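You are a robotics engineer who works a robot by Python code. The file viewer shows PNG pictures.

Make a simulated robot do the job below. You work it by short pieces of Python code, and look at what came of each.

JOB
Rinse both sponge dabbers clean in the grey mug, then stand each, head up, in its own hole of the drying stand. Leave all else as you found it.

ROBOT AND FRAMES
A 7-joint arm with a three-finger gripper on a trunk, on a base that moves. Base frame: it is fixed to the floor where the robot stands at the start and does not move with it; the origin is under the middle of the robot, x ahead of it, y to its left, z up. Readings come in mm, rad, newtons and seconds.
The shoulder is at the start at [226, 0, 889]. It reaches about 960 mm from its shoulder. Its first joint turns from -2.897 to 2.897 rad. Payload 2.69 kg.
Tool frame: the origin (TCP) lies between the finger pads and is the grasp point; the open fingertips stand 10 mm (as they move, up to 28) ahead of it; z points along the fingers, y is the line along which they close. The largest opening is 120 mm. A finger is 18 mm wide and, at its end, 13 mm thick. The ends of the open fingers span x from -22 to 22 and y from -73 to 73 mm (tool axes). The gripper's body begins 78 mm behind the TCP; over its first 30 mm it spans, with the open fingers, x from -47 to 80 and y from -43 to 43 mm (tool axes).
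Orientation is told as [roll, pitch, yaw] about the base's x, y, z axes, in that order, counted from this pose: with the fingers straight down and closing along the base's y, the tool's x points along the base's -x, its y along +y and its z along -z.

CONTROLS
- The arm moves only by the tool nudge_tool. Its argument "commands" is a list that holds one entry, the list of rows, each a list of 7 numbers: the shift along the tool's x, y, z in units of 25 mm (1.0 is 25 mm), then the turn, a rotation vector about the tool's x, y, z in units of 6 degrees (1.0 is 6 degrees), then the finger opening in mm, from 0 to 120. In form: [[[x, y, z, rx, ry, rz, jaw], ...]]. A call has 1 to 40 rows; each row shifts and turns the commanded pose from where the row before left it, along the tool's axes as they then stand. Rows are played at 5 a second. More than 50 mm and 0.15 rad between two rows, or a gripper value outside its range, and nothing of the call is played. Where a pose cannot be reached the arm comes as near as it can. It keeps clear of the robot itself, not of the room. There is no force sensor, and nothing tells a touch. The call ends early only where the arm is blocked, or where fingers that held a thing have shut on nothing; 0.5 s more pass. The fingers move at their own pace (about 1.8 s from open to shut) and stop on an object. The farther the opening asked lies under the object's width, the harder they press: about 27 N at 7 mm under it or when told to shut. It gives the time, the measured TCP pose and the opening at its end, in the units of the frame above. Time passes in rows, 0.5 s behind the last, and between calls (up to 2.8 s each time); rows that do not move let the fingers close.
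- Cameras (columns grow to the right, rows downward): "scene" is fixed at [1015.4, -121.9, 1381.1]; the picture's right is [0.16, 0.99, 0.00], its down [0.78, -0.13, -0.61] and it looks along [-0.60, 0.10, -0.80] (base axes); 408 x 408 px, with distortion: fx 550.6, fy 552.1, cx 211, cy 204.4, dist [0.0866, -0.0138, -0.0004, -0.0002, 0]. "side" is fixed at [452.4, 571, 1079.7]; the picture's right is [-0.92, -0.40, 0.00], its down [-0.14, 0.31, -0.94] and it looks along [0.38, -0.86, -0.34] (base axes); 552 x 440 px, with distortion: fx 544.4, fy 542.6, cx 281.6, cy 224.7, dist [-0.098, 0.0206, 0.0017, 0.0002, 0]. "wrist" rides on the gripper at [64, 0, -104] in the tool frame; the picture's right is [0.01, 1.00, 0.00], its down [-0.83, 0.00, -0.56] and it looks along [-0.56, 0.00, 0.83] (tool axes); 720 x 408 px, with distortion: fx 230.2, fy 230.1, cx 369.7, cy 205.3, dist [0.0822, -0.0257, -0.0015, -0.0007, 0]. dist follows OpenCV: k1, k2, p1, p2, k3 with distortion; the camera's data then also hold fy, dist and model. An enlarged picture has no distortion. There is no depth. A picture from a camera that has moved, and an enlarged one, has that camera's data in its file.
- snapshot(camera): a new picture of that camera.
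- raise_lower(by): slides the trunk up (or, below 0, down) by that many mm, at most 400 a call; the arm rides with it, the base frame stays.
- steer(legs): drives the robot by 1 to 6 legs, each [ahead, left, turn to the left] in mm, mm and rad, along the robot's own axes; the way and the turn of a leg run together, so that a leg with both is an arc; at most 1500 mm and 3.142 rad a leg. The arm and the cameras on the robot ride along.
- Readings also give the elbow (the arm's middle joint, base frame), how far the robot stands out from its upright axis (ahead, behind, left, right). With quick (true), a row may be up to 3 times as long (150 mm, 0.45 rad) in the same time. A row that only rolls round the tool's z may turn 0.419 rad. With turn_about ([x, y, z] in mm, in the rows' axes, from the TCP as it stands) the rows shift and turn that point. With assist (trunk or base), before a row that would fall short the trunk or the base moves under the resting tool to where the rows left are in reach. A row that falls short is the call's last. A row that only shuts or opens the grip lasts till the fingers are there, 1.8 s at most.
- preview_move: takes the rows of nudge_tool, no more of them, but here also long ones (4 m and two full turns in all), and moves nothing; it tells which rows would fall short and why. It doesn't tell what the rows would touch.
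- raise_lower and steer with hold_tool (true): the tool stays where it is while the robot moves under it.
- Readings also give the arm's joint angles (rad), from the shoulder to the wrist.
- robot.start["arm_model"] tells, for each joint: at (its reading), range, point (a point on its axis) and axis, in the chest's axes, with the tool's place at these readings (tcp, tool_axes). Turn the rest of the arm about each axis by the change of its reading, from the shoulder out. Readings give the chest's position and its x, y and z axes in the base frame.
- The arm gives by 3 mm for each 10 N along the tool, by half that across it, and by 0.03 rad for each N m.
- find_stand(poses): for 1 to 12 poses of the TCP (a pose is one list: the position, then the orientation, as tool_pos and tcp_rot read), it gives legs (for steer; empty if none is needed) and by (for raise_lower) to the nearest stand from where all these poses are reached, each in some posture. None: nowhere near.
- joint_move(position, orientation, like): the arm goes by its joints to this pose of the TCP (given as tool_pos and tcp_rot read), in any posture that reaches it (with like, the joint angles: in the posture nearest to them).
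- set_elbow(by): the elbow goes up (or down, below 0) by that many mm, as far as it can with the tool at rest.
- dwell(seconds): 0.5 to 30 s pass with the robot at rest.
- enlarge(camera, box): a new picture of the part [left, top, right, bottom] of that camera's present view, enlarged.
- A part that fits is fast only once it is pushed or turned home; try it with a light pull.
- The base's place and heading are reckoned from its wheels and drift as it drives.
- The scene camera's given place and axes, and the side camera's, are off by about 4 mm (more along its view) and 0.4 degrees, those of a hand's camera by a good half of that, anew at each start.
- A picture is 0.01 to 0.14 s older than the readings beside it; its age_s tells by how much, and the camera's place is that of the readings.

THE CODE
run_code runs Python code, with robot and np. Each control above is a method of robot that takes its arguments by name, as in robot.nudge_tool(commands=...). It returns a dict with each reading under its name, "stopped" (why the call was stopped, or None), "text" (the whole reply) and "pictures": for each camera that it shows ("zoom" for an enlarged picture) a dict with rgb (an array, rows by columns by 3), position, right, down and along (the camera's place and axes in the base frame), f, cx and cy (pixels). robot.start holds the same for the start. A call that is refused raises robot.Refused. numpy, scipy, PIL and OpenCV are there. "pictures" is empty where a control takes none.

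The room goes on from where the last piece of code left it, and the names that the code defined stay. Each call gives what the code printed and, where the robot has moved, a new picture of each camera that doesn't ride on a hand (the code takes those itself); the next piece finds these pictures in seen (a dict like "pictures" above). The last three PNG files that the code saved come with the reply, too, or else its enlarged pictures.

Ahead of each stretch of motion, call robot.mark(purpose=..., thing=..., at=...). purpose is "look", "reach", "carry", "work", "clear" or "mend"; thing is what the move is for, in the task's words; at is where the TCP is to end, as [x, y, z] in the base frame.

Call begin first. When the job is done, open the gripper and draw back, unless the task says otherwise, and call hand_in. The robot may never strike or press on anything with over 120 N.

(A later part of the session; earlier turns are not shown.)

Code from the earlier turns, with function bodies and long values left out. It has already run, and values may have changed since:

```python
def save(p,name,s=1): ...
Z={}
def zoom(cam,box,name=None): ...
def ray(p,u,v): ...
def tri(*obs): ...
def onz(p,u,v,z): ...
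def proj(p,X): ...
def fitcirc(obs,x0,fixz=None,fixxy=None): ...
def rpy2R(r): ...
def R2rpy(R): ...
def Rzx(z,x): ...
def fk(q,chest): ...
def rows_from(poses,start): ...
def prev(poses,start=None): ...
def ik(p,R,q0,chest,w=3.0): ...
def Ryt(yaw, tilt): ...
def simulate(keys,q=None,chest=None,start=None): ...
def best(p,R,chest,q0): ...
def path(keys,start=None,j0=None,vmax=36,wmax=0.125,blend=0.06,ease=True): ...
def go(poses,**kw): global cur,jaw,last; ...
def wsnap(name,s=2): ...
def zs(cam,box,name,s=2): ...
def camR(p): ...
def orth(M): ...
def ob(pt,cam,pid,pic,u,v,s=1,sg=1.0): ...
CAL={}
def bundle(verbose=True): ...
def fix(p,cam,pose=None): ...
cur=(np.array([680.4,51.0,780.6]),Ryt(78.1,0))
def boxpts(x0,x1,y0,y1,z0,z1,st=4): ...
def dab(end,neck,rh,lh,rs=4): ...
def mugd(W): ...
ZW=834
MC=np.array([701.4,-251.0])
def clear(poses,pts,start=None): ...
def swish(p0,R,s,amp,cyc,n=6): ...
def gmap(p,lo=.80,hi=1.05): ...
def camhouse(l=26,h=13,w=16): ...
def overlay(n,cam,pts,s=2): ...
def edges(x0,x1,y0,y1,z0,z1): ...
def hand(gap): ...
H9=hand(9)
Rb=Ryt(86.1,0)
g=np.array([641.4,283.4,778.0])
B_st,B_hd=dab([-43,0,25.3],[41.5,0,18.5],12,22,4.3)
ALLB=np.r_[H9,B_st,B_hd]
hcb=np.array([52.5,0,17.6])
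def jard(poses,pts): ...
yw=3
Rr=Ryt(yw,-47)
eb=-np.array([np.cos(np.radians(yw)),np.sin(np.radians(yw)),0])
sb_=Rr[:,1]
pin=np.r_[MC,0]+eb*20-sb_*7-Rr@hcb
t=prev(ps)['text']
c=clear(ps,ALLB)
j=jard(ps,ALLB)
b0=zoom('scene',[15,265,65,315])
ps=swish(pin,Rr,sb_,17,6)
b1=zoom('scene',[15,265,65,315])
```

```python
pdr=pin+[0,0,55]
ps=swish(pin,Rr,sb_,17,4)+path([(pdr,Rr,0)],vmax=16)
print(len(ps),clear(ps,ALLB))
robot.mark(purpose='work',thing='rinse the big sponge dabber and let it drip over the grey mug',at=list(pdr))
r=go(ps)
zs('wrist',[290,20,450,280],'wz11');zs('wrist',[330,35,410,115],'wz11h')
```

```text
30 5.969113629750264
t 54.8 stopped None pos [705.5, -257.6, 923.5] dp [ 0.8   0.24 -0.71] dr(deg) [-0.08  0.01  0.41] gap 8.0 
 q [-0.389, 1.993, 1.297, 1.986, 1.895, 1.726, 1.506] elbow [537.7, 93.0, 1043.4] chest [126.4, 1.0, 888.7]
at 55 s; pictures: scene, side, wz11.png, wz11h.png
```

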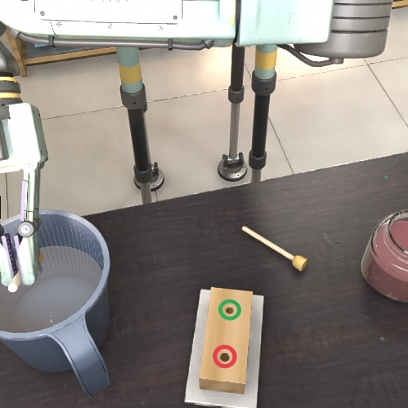

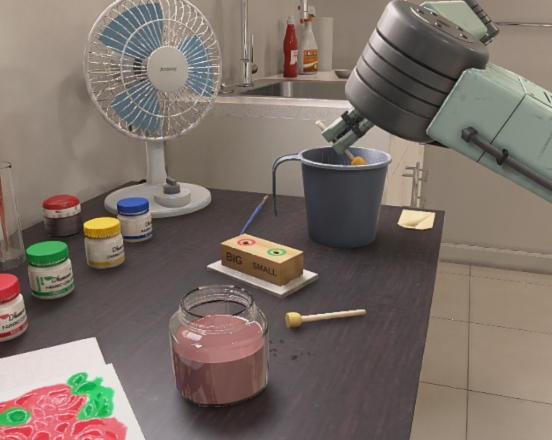

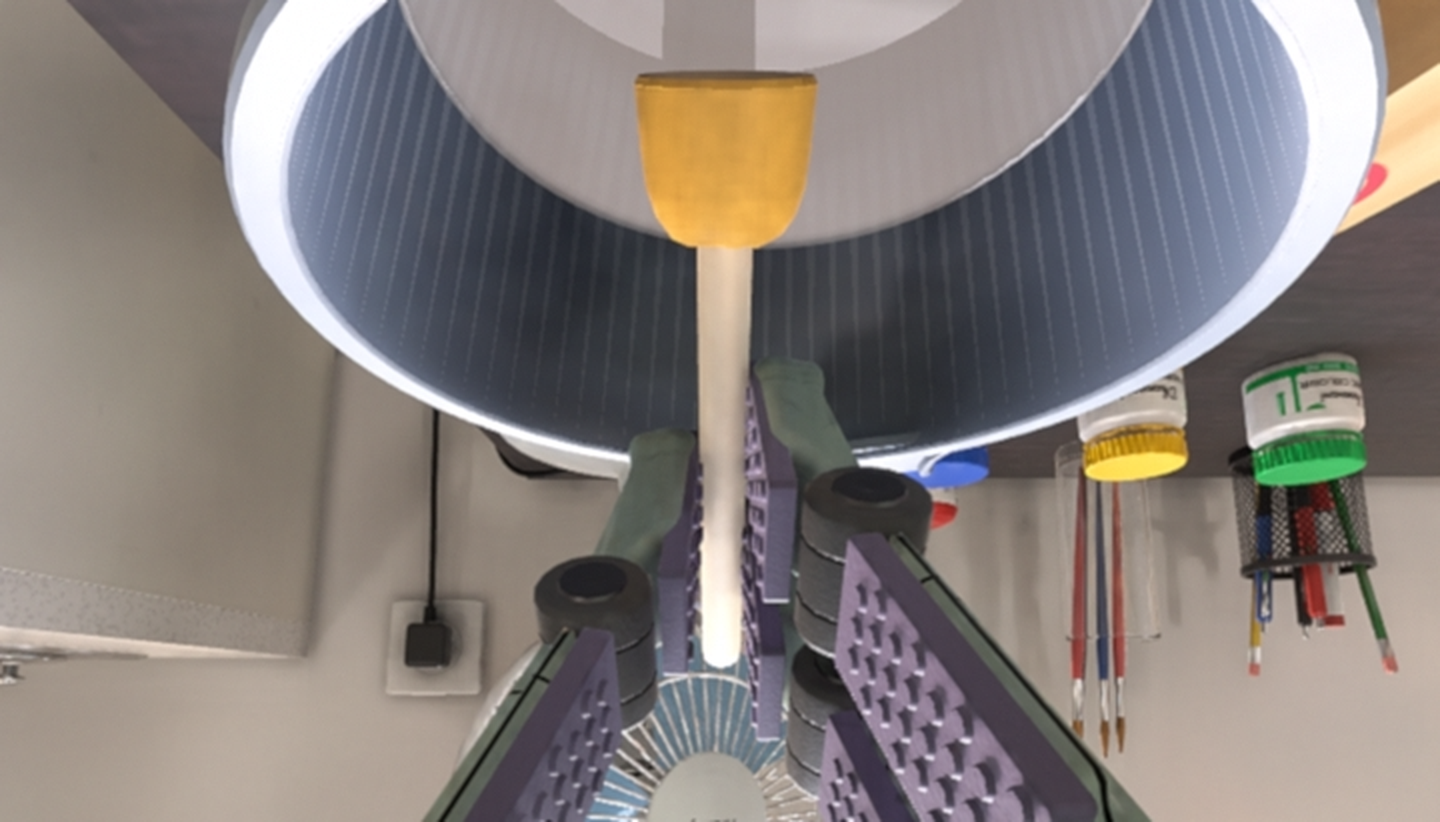

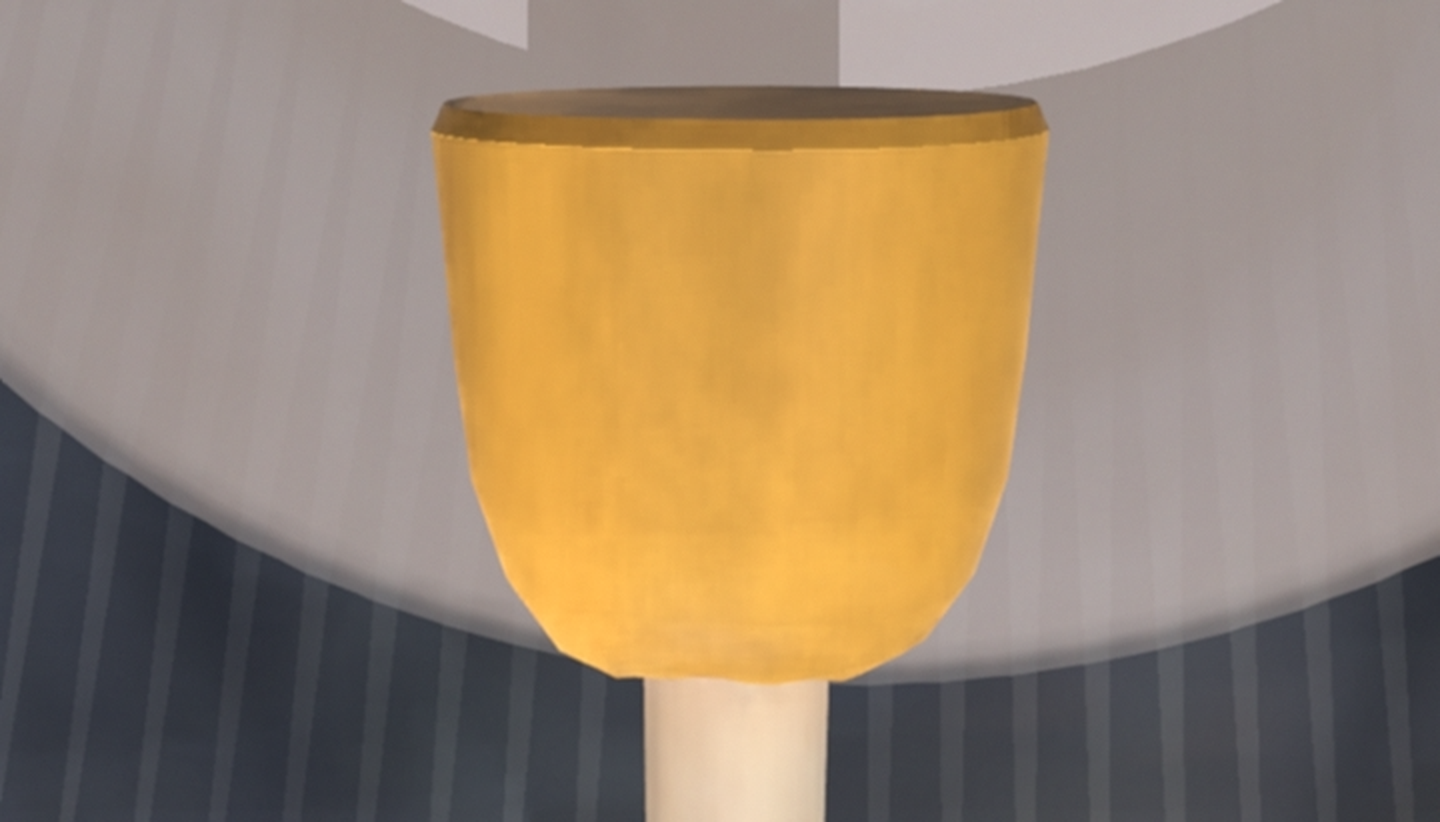

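```python
HR=CAL['red'].copy();HG=CAL['green'].copy()
Ri=Ryt(195,85.4);eB=np.array([-43,0,25.3]);phov=HR+[0,0,12]-Ri@eB
ps=path([(pdr+[0,3,45],Ryt(8,-40),0),([700,-150,960],Ryt(95,-2),0),([742,-78,895],Ryt(172,52),0),(phov,Ri,0)],vmax=26,wmax=.135,blend=.04)
t=prev(ps+[(phov-[0,0,30],Ri,0)])['text'];c=clear(ps,ALLB);print(len(ps),c,t,phov,min((ALLB@R.T+p)[:,2].min() for p,R,_ in ps))
print(mugd(ALLB@Ri.T+phov-[0,0,30]),mugd(hand(36)@Ri.T+phov-[0,0,30]))
if c>12 and t.startswith('every'):
    robot.mark(purpose='carry',thing='big sponge dabber to its hole of the drying stand',at=list(phov-[0,0,28]))
    r=go(ps)
    zs('wrist',[310,150,430,290],'wz12');zs('scene',[180,280,280,380],'sc12');zs('side',[190,145,320,265],'si12')
```

```text
33 29.446287669987175 every row is in reach [765.12 -73.48 846.99] 802.1039902462564
44.126175436551215 44.126175436551215
t 61.9 stopped None pos [765.4, -74.9, 846.4] dp [ 0.28 -1.42 -0.59] dr(deg) [ 0.14 -0.05  0.27] gap 8.0 
 q [-0.709, 1.923, 1.806, 2.349, 2.857, 1.787, -2.011] elbow [505.0, 196.5, 1005.4] chest [126.4, 1.0, 888.4]
at 62 s; pictures: scene, side, wz12.png, sc12.png, si12.png
```

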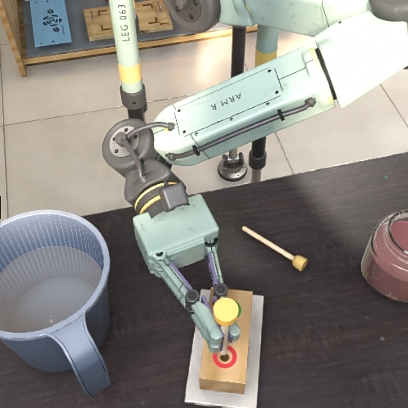

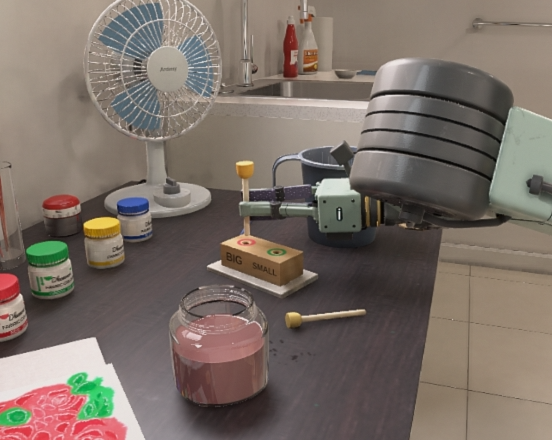

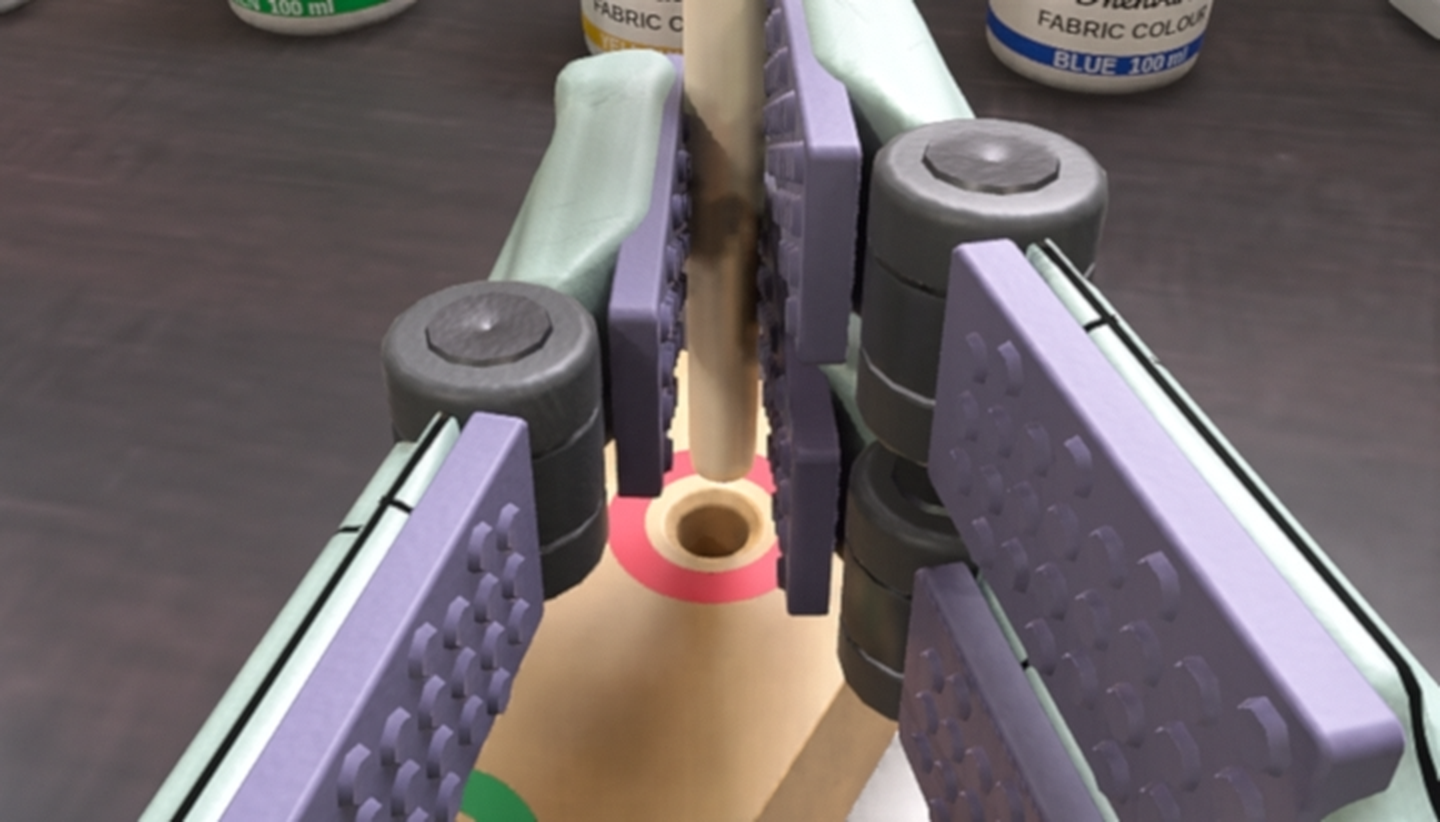

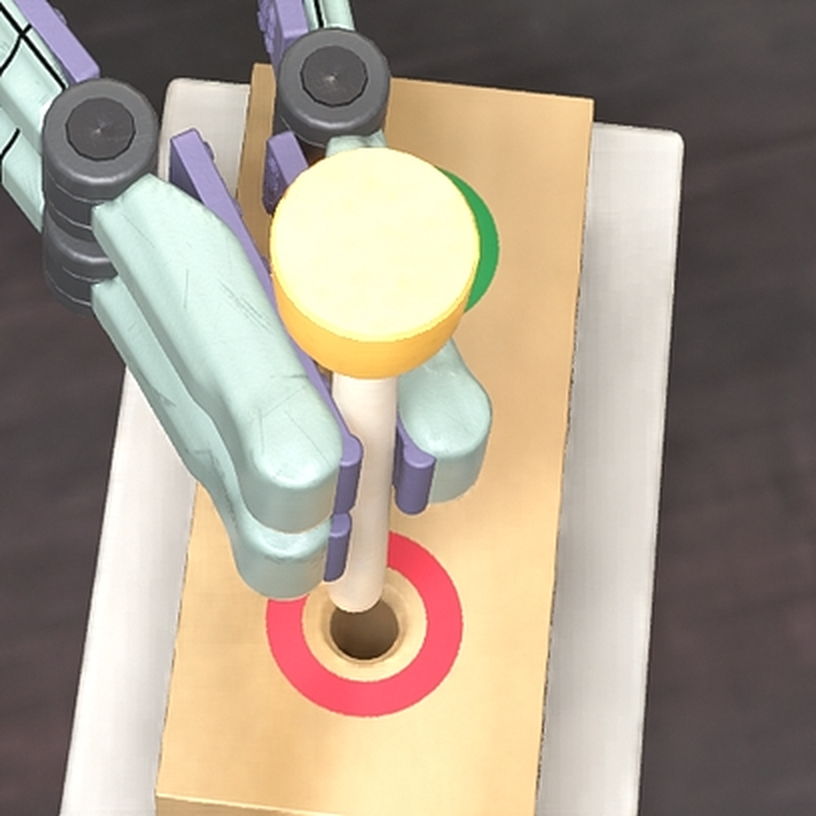

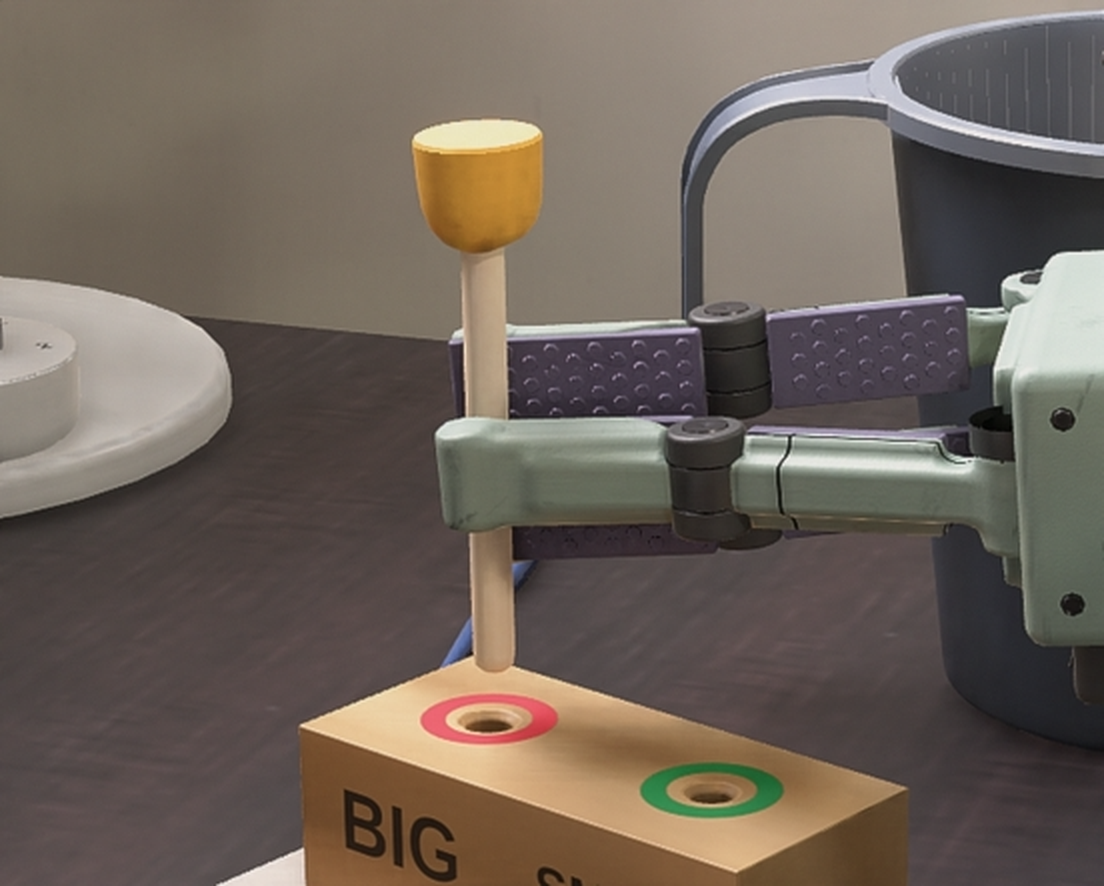

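```python
def plane(p,a,b,s=2):
    o,d1=ray(p,a[0]/s,a[1]/s);_,d2=ray(p,b[0]/s,b[1]/s);n=np.cross(d1,d2);return o,n/np.linalg.norm(n)
def axis_at(pls,z):
    A=np.array([n[:2] for o,n in pls]);b=np.array([n@o-n[2]*z for o,n in pls]);return np.r_[np.linalg.lstsq(A,b,rcond=None)[0],z]
a,b=fix(Z['sc12'],'scene'),fix(Z['si12'],'side')
hole,err=tri((a,364/2,623.5/2),(b,489/2,718.5/2));print('hole',hole,err)
pls=[plane(a,(375,241),(355.5,592)),plane(b,(483.5,260),(494.5,655))]
print('end',tri((a,355.5/2,592/2),(b,494.5/2,665/2)),'top',tri((a,375/2,241/2),(b,477.5/2,134/2)))
e0,e1=axis_at(pls,802),axis_at(pls,905);print(e0,e1,'lean deg',np.degrees((e1-e0)[:2]/103),'offset',hole[:2]-e0[:2])
w=fix(Z['wz12'],'wrist',Z['wz12']['meas']);print(onz(w,712/2,522/2,790.1),onz(w,722/2,463/2,802))
print('hole dia',np.linalg.norm(onz(a,330/2,626/2,788)-onz(a,398.5/2,626/2,788)),'handle',np.linalg.norm(onz(a,329/2,588/2,803)-onz(a,383/2,588/2,803)))
```

```text
hole [786.36 -67.99 790.31] [0.0, 0.0]
end (array([785.83, -69.41, 800.94]), [0.2, 0.2]) top (array([786.44, -69.29, 905.83]), [0.17, 0.17])
[785.42 -69.17 802.  ] [785.57 -68.96 905.  ] lean deg [0.08 0.11] offset [0.94 1.18]
[788.43 -66.87 790.1 ] [787.21 -68.52 802.  ]
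hole dia 9.31301681860415 handle 7.192934328046821
at 62 s; pictures: none, as the robot has not moved
```

```python
p1=cur[0]+[0.9,1.3,-9.5]
r=go([(cur[0]+[.6,.9,-3],Ri,0),(cur[0]+[.9,1.3,-7],Ri,0),(p1,Ri,0)])
zs('wrist',[330,190,410,270],'wz13');zs('scene',[190,310,260,380],'sc13');zs('side',[200,190,292,264],'si13')
```

```text
t 62.8 stopped None pos [765.8, -72.2, 838.3] dp [-0.22 -0.02  0.81] dr(deg) [0.13 0.06 0.21] gap 8.0 
 q [-0.695, 1.941, 1.848, 2.349, 2.857, 1.784, -2.051] elbow [508.2, 192.2, 1010.0] chest [126.4, 1.0, 888.8]
at 63 s; pictures: scene, side, wz13.png, sc13.png, si13.png
```

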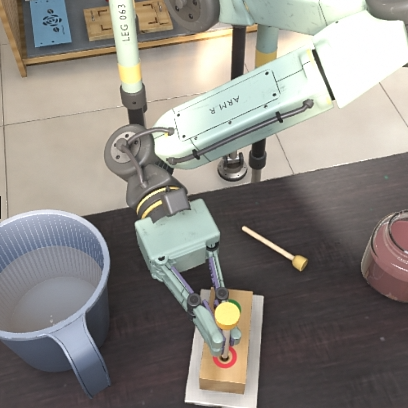

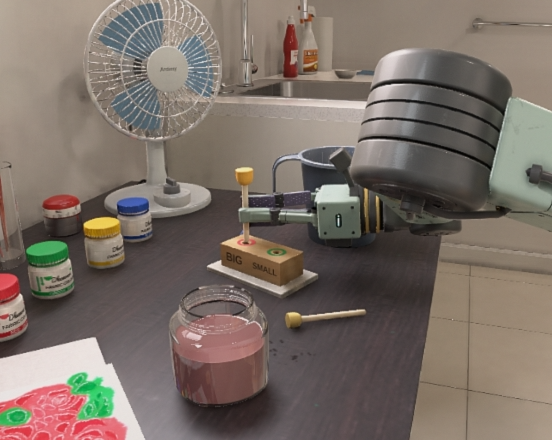

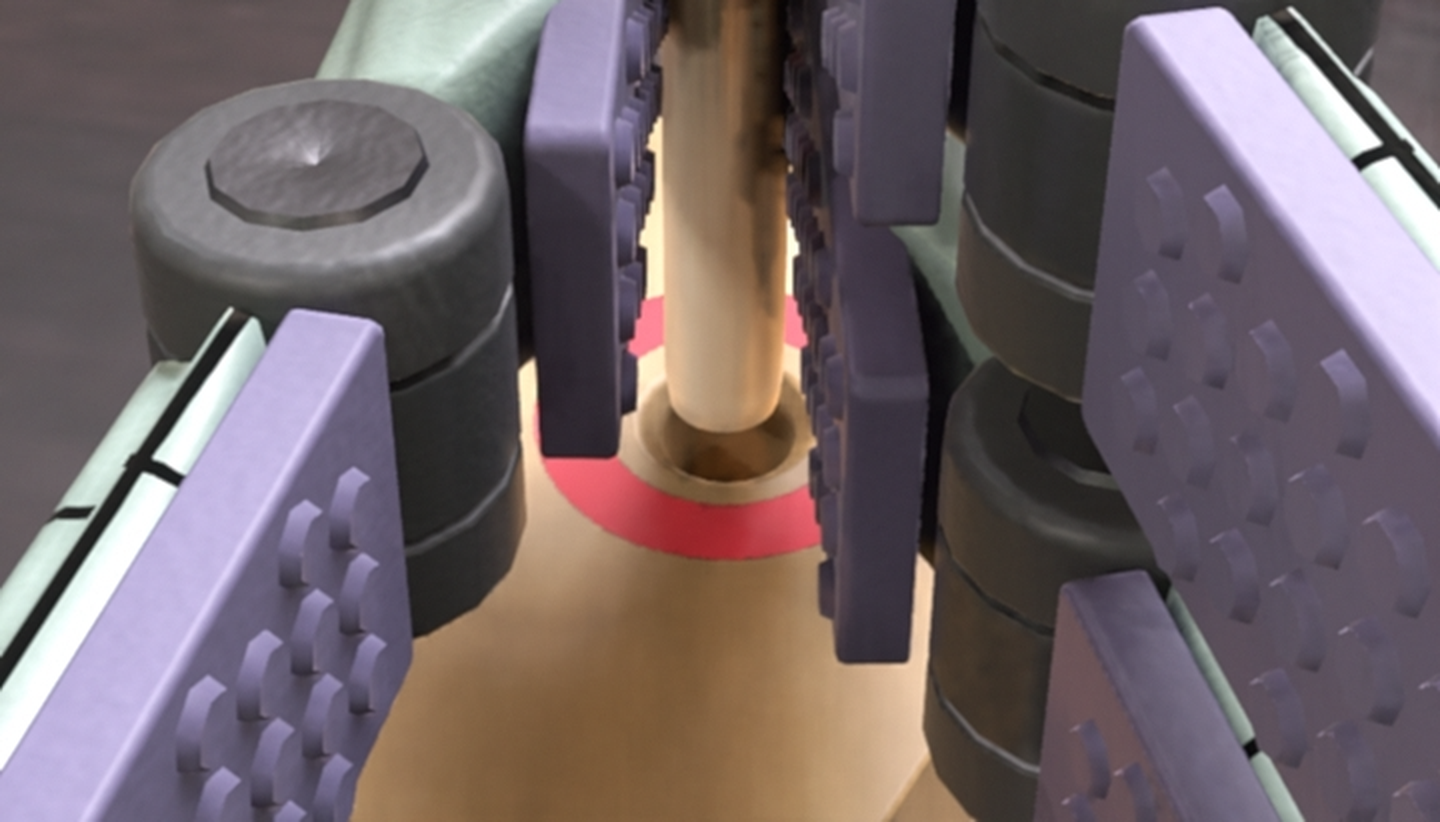

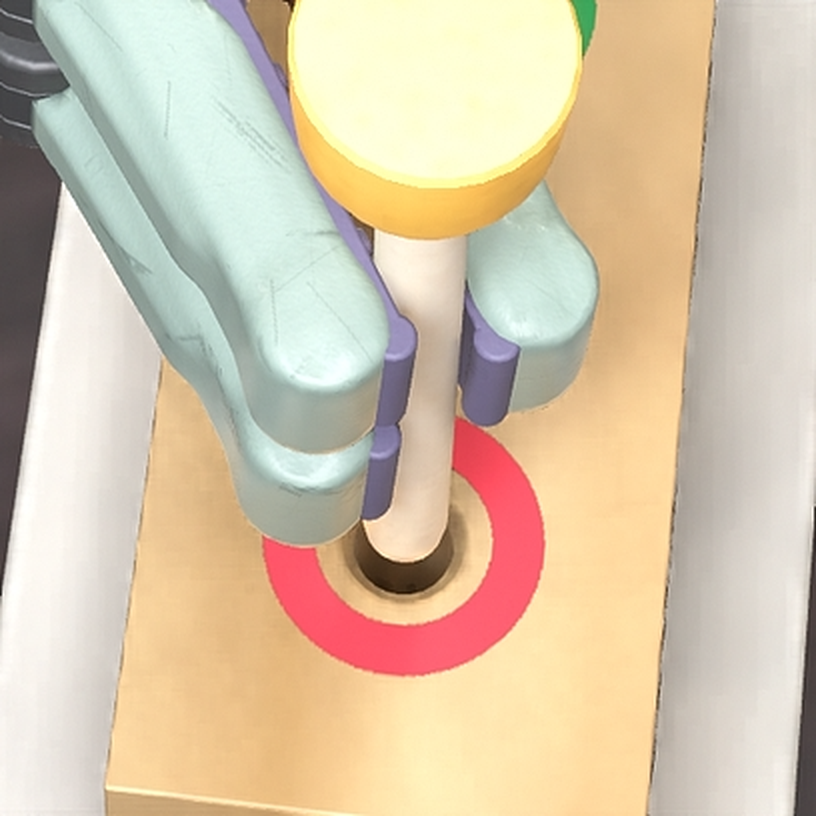

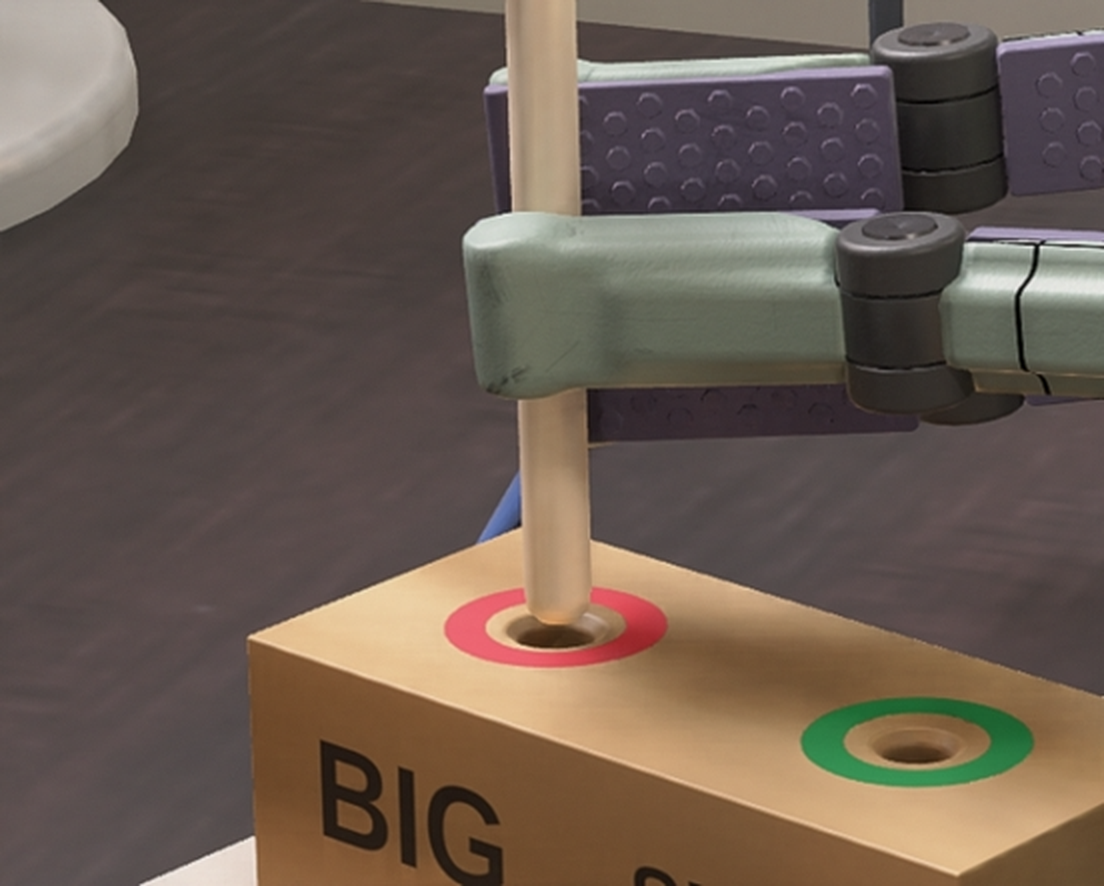

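```python
p2=cur[0]+[0,0,-19.5]
r=go(path([(p2,Ri,0)],vmax=5))
zs('wrist',[330,190,410,270],'wz14');zs('side',[190,145,320,265],'si14')
```

```text
t 64.4 stopped None pos [766.2, -72.2, 816.4] dp [ 0.18 -0.02 -1.59] dr(deg) [0.12 0.06 0.27] gap 8.0 
 q [-0.649, 1.974, 1.936, 2.342, 2.857, 1.782, -2.14] elbow [511.4, 178.3, 1017.0] chest [126.7, -0.2, 887.8]
at 64 s; pictures: scene, side, wz14.png, si14.png
```

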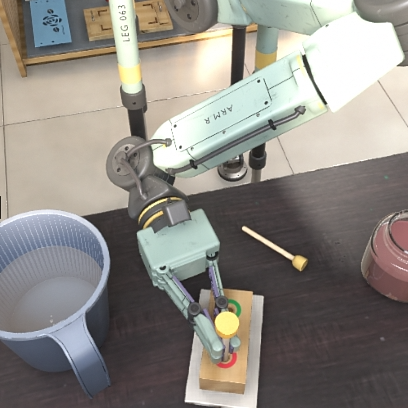

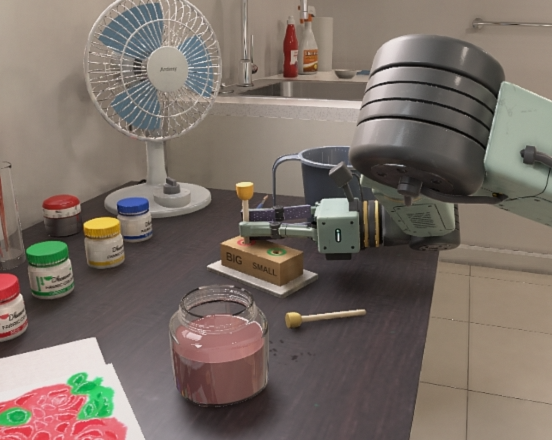

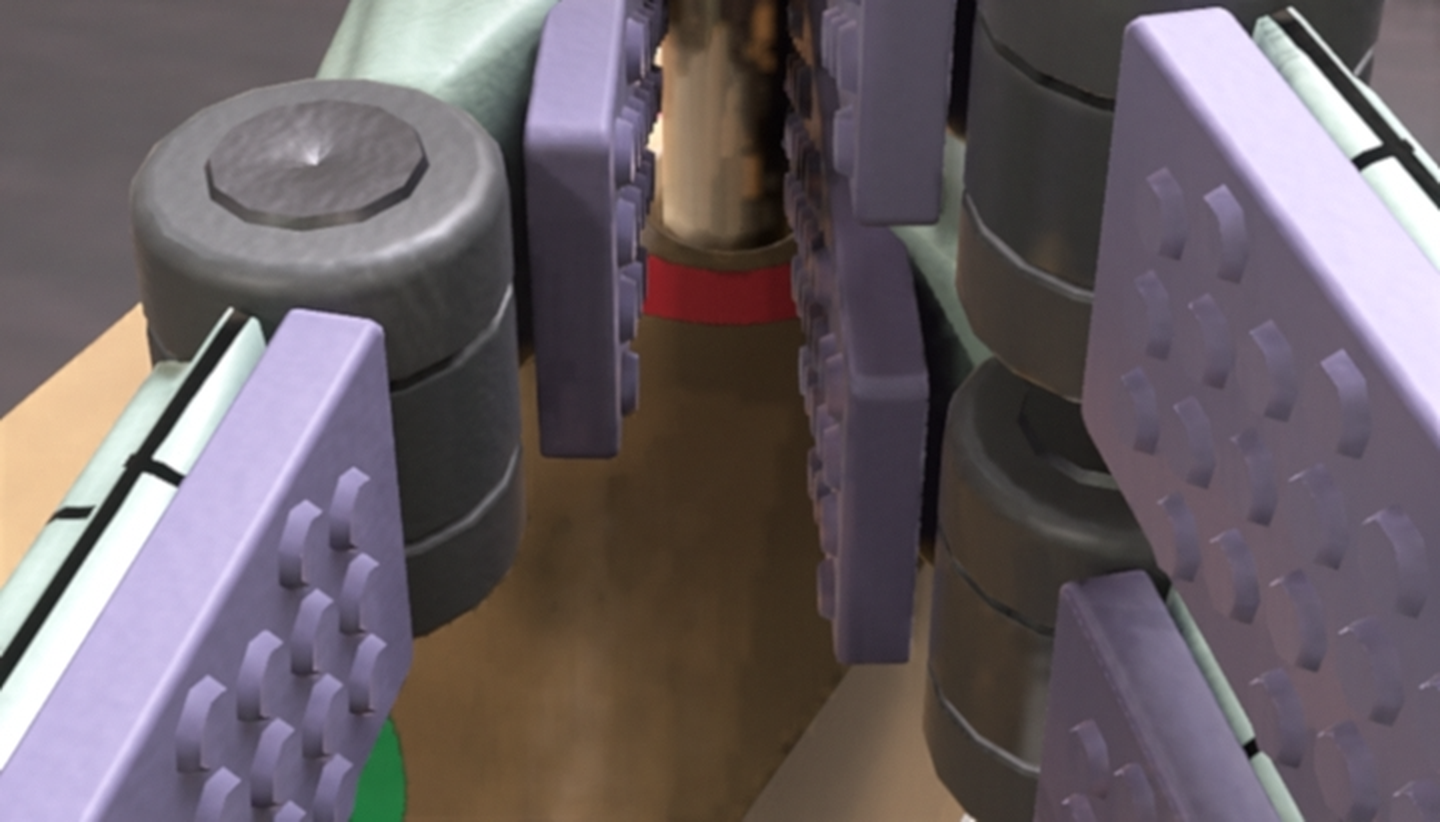

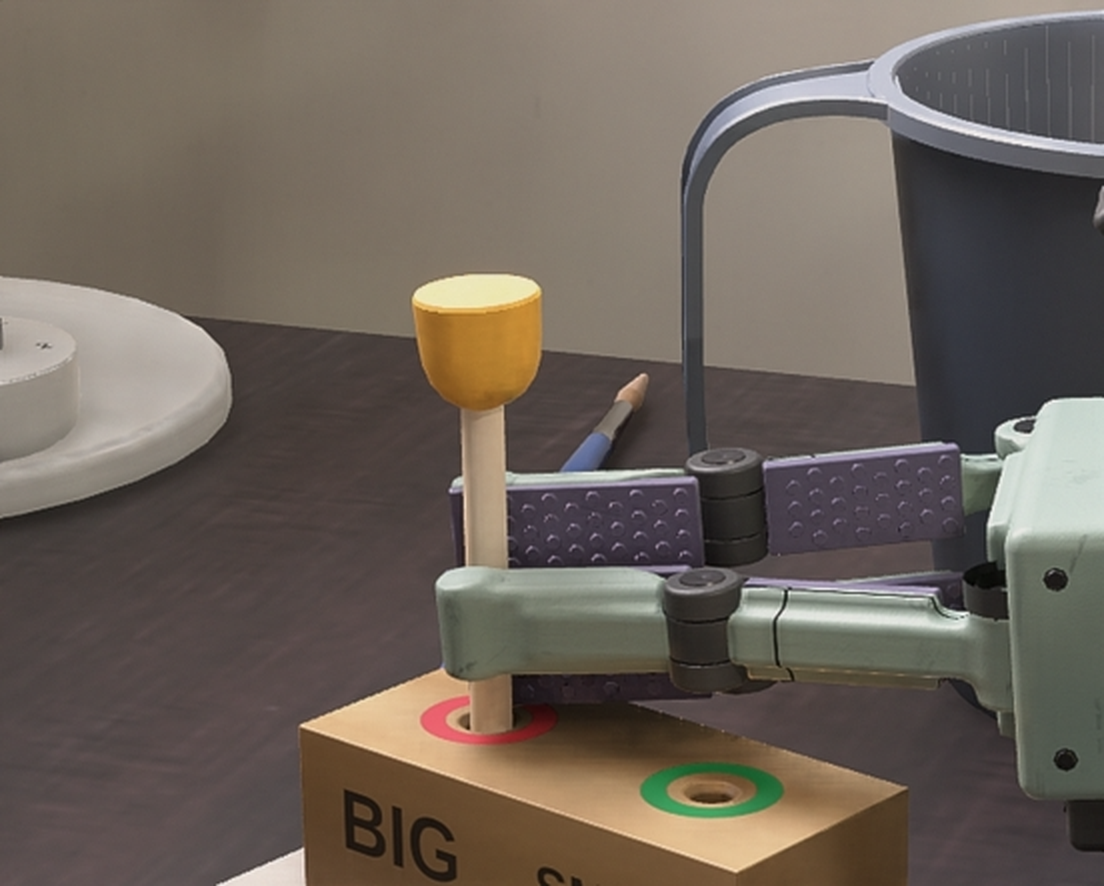

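```python
robot.mark(purpose='clear',thing='big sponge dabber',at=list(cur[0]))
r=go([(cur[0],Ri,22)])
zs('side',[190,145,320,265],'si15');zs('scene',[180,280,280,380],'sc15');zs('scene',[230,200,320,290],'sc15s')
a=fix(Z['sc7'],'scene');print(onz(a,117/2,250/2,751.2),onz(a,572/2,530/2,756))
```

```text
t 65.1 stopped None pos [767.4, -72.7, 818.6] dp [ 1.38 -0.52  0.61] dr(deg) [0.12 0.06 0.27] gap 21.6 
 q [-0.651, 1.976, 1.934, 2.342, 2.854, 1.782, -2.136] elbow [511.4, 178.3, 1017.0] chest [126.7, -0.2, 887.9]
[594.41  -7.41 751.2 ] [656.56  47.25 756.  ]
at 66 s; pictures: scene, side, si15.png, sc15.png, sc15s.png
```

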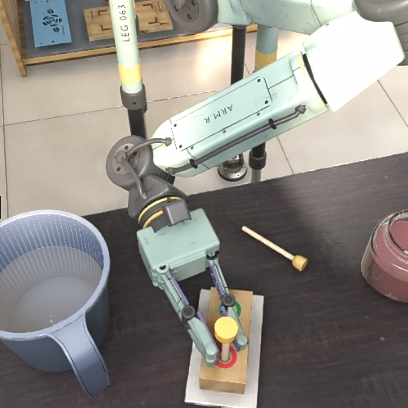

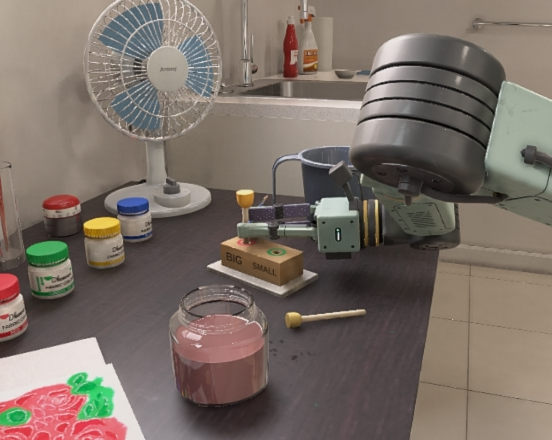

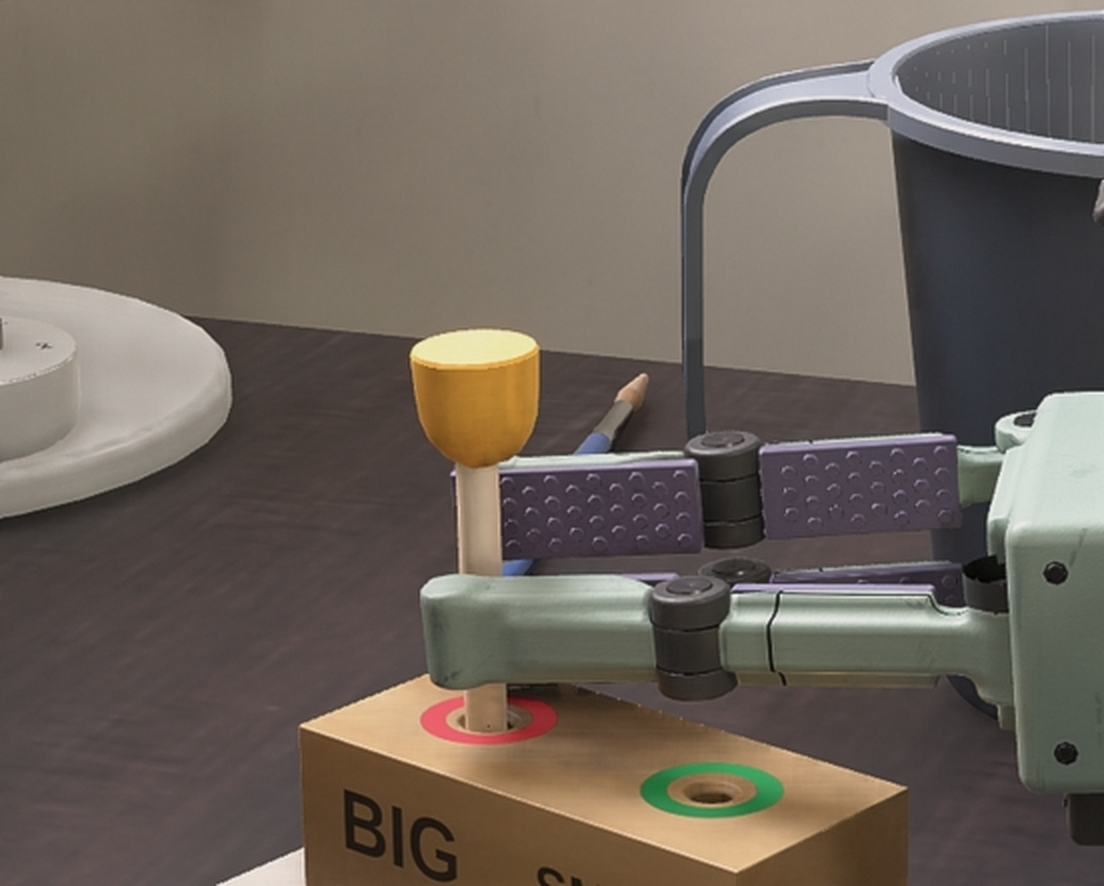

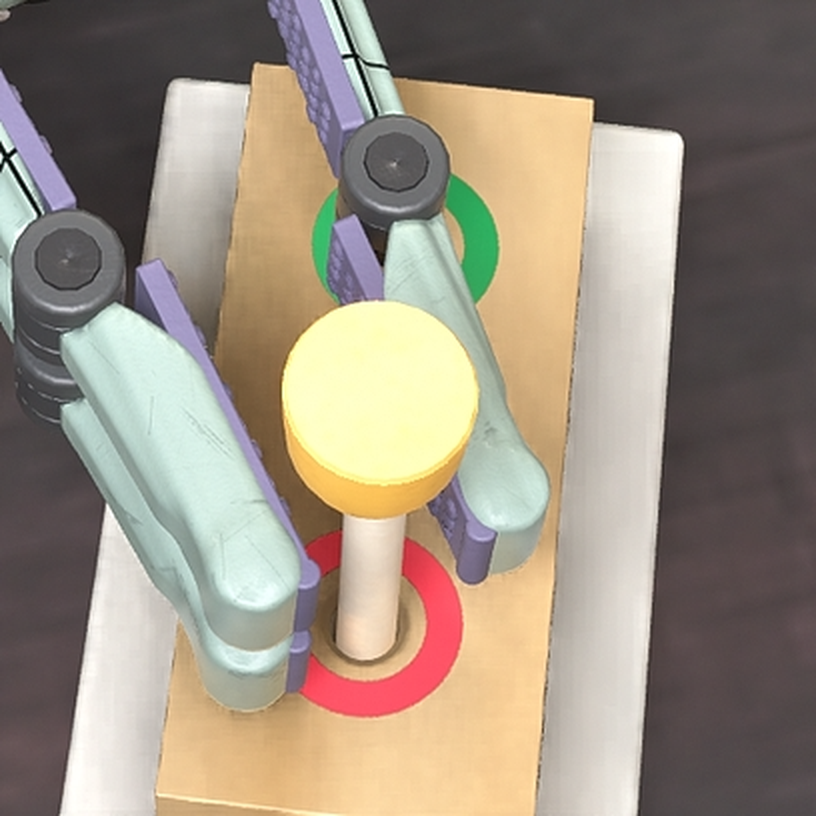

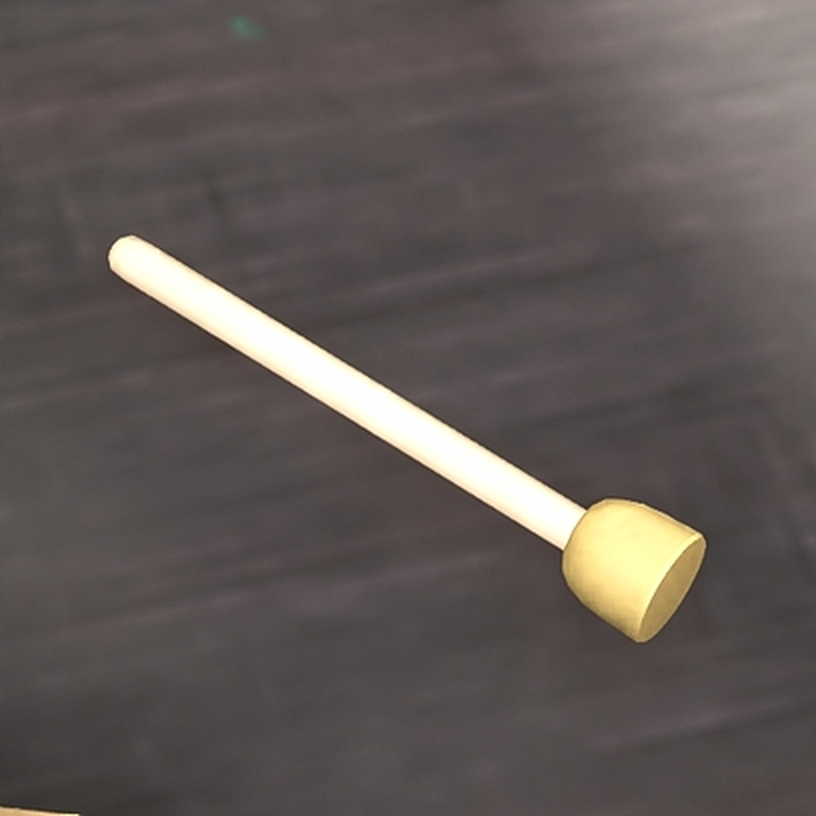

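```python
a,b=fix(Z['sc15'],'scene'),fix(Z['si15'],'side');topB=tri((a,380/2,392/2),(b,475/2,346/2));print('top',topB,'depth',790.3-(topB[0][2]-104.9))
def bigd(poses,pts):
    m=1e9
    for p,R,_ in poses:
        W=pts@R.T+p;r_=np.linalg.norm(W[:,:2]-HR[:2],axis=1)
        d1=np.hypot(np.maximum(r_-4.2,0),np.maximum(W[:,2]-846,0));d2=np.hypot(np.maximum(r_-13,0),np.maximum(np.abs(W[:,2]-857)-11,0))
        m=min(m,d1.min(),d2.min())
    return m
Rs=Ryt(221.3,0);gs=np.array([634.7,28.0,777.6])
back=cur[0]-Ri[:,2]*28+[0,0,4]
ps=path([(back,Ri,22),([680,-40,858],Ryt(205,42),22),(gs+[0,0,48],Rs,22),(gs+[0,0,22],Rs,22)],vmax=22,blend=.04)
t=prev(ps+[(gs,Rs,22)])['text'];H22=hand(22);c=clear(ps,H22);print(len(ps),t,c,[round(float(bigd([q],H22)),1) for q in ps],[round(float((H22@R.T+p)[:,2].min())) for p,R,_ in ps])
if c>12 and t.startswith('every') and bigd(ps,H22)>4:
    robot.mark(purpose='reach',thing='small sponge dabber',at=list(gs))
    r=go(ps)
    zs('wrist',[290,20,450,280],'wz16');zs('side',[200,170,390,350],'si16')
```

```text
top (array([787.11, -67.73, 865.54]), [0.02, 0.02]) depth 29.65696018264873
17 every row is in reach 43.24641426517487 [5.7, 3.9, 9.0, 14.4, 19.8, 27.7, 37.5, 48.4, 59.8, 72.3, 86.4, 99.3, 110.3, 118.6, 120.5, 119.2, 118.5] [779, 784, 797, 805, 808, 811, 815, 819, 819, 815, 811, 807, 803, 800, 791, 779, 772]
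at 66 s; pictures: scene, side
```

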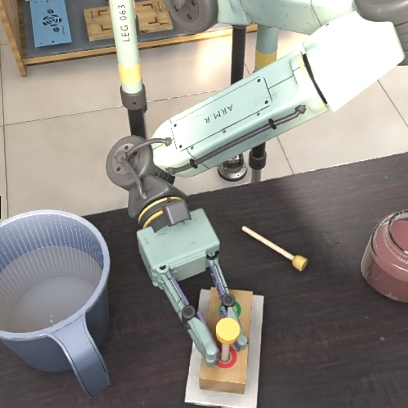

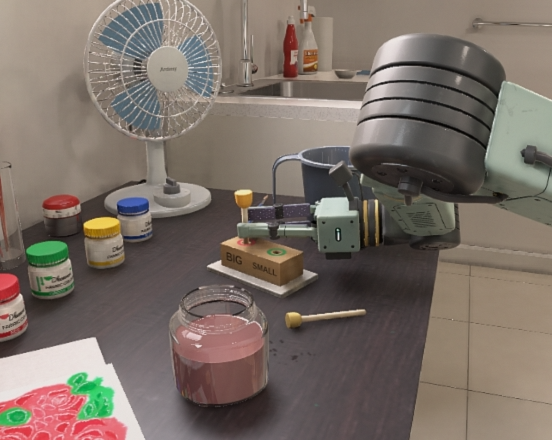

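```python
pre=[(cur[0]-Ri[:,2]*d+[0,0,u],Ri,22) for d,u in ((6,.7),(18,1.5),(32,3))]
ps=pre+path([([680,-40,858],Ryt(205,42),22),(gs+[0,0,48],Rs,22),(gs+[0,0,26],Rs,22)],start=pre[-1][:2],vmax=22,blend=.04,ease=False)+[(gs+[0,0,18],Rs,22)]
t=prev(ps+[(gs,Rs,22)])['text'];c=clear(ps,H22);print(len(ps),t,c,[round(float(bigd([q],H22)),1) for q in ps[:6]])
if c>12 and t.startswith('every') and bigd(ps,H22)>4:
    robot.mark(purpose='reach',thing='small sponge dabber',at=list(gs))
    r=go(ps)
    zs('wrist',[290,20,450,280],'wz16');zs('side',[200,170,390,350],'si16')
```

```text
18 every row is in reach 43.69880065718088 [5.8, 5.4, 12.2, 14.1, 18.3, 23.3]
t 70.1 stopped None pos [634.9, 29.3, 796.0] dp [0.2 1.3 0.4] dr(deg) [0.2  0.03 0.33] gap 21.6 
 q [-1.129, 1.778, 1.3, 2.049, 1.262, 1.71, -1.695] elbow [409.5, 302.2, 971.0] chest [126.7, -0.2, 887.9]
at 70 s; pictures: scene, side, wz16.png, si16.png
```

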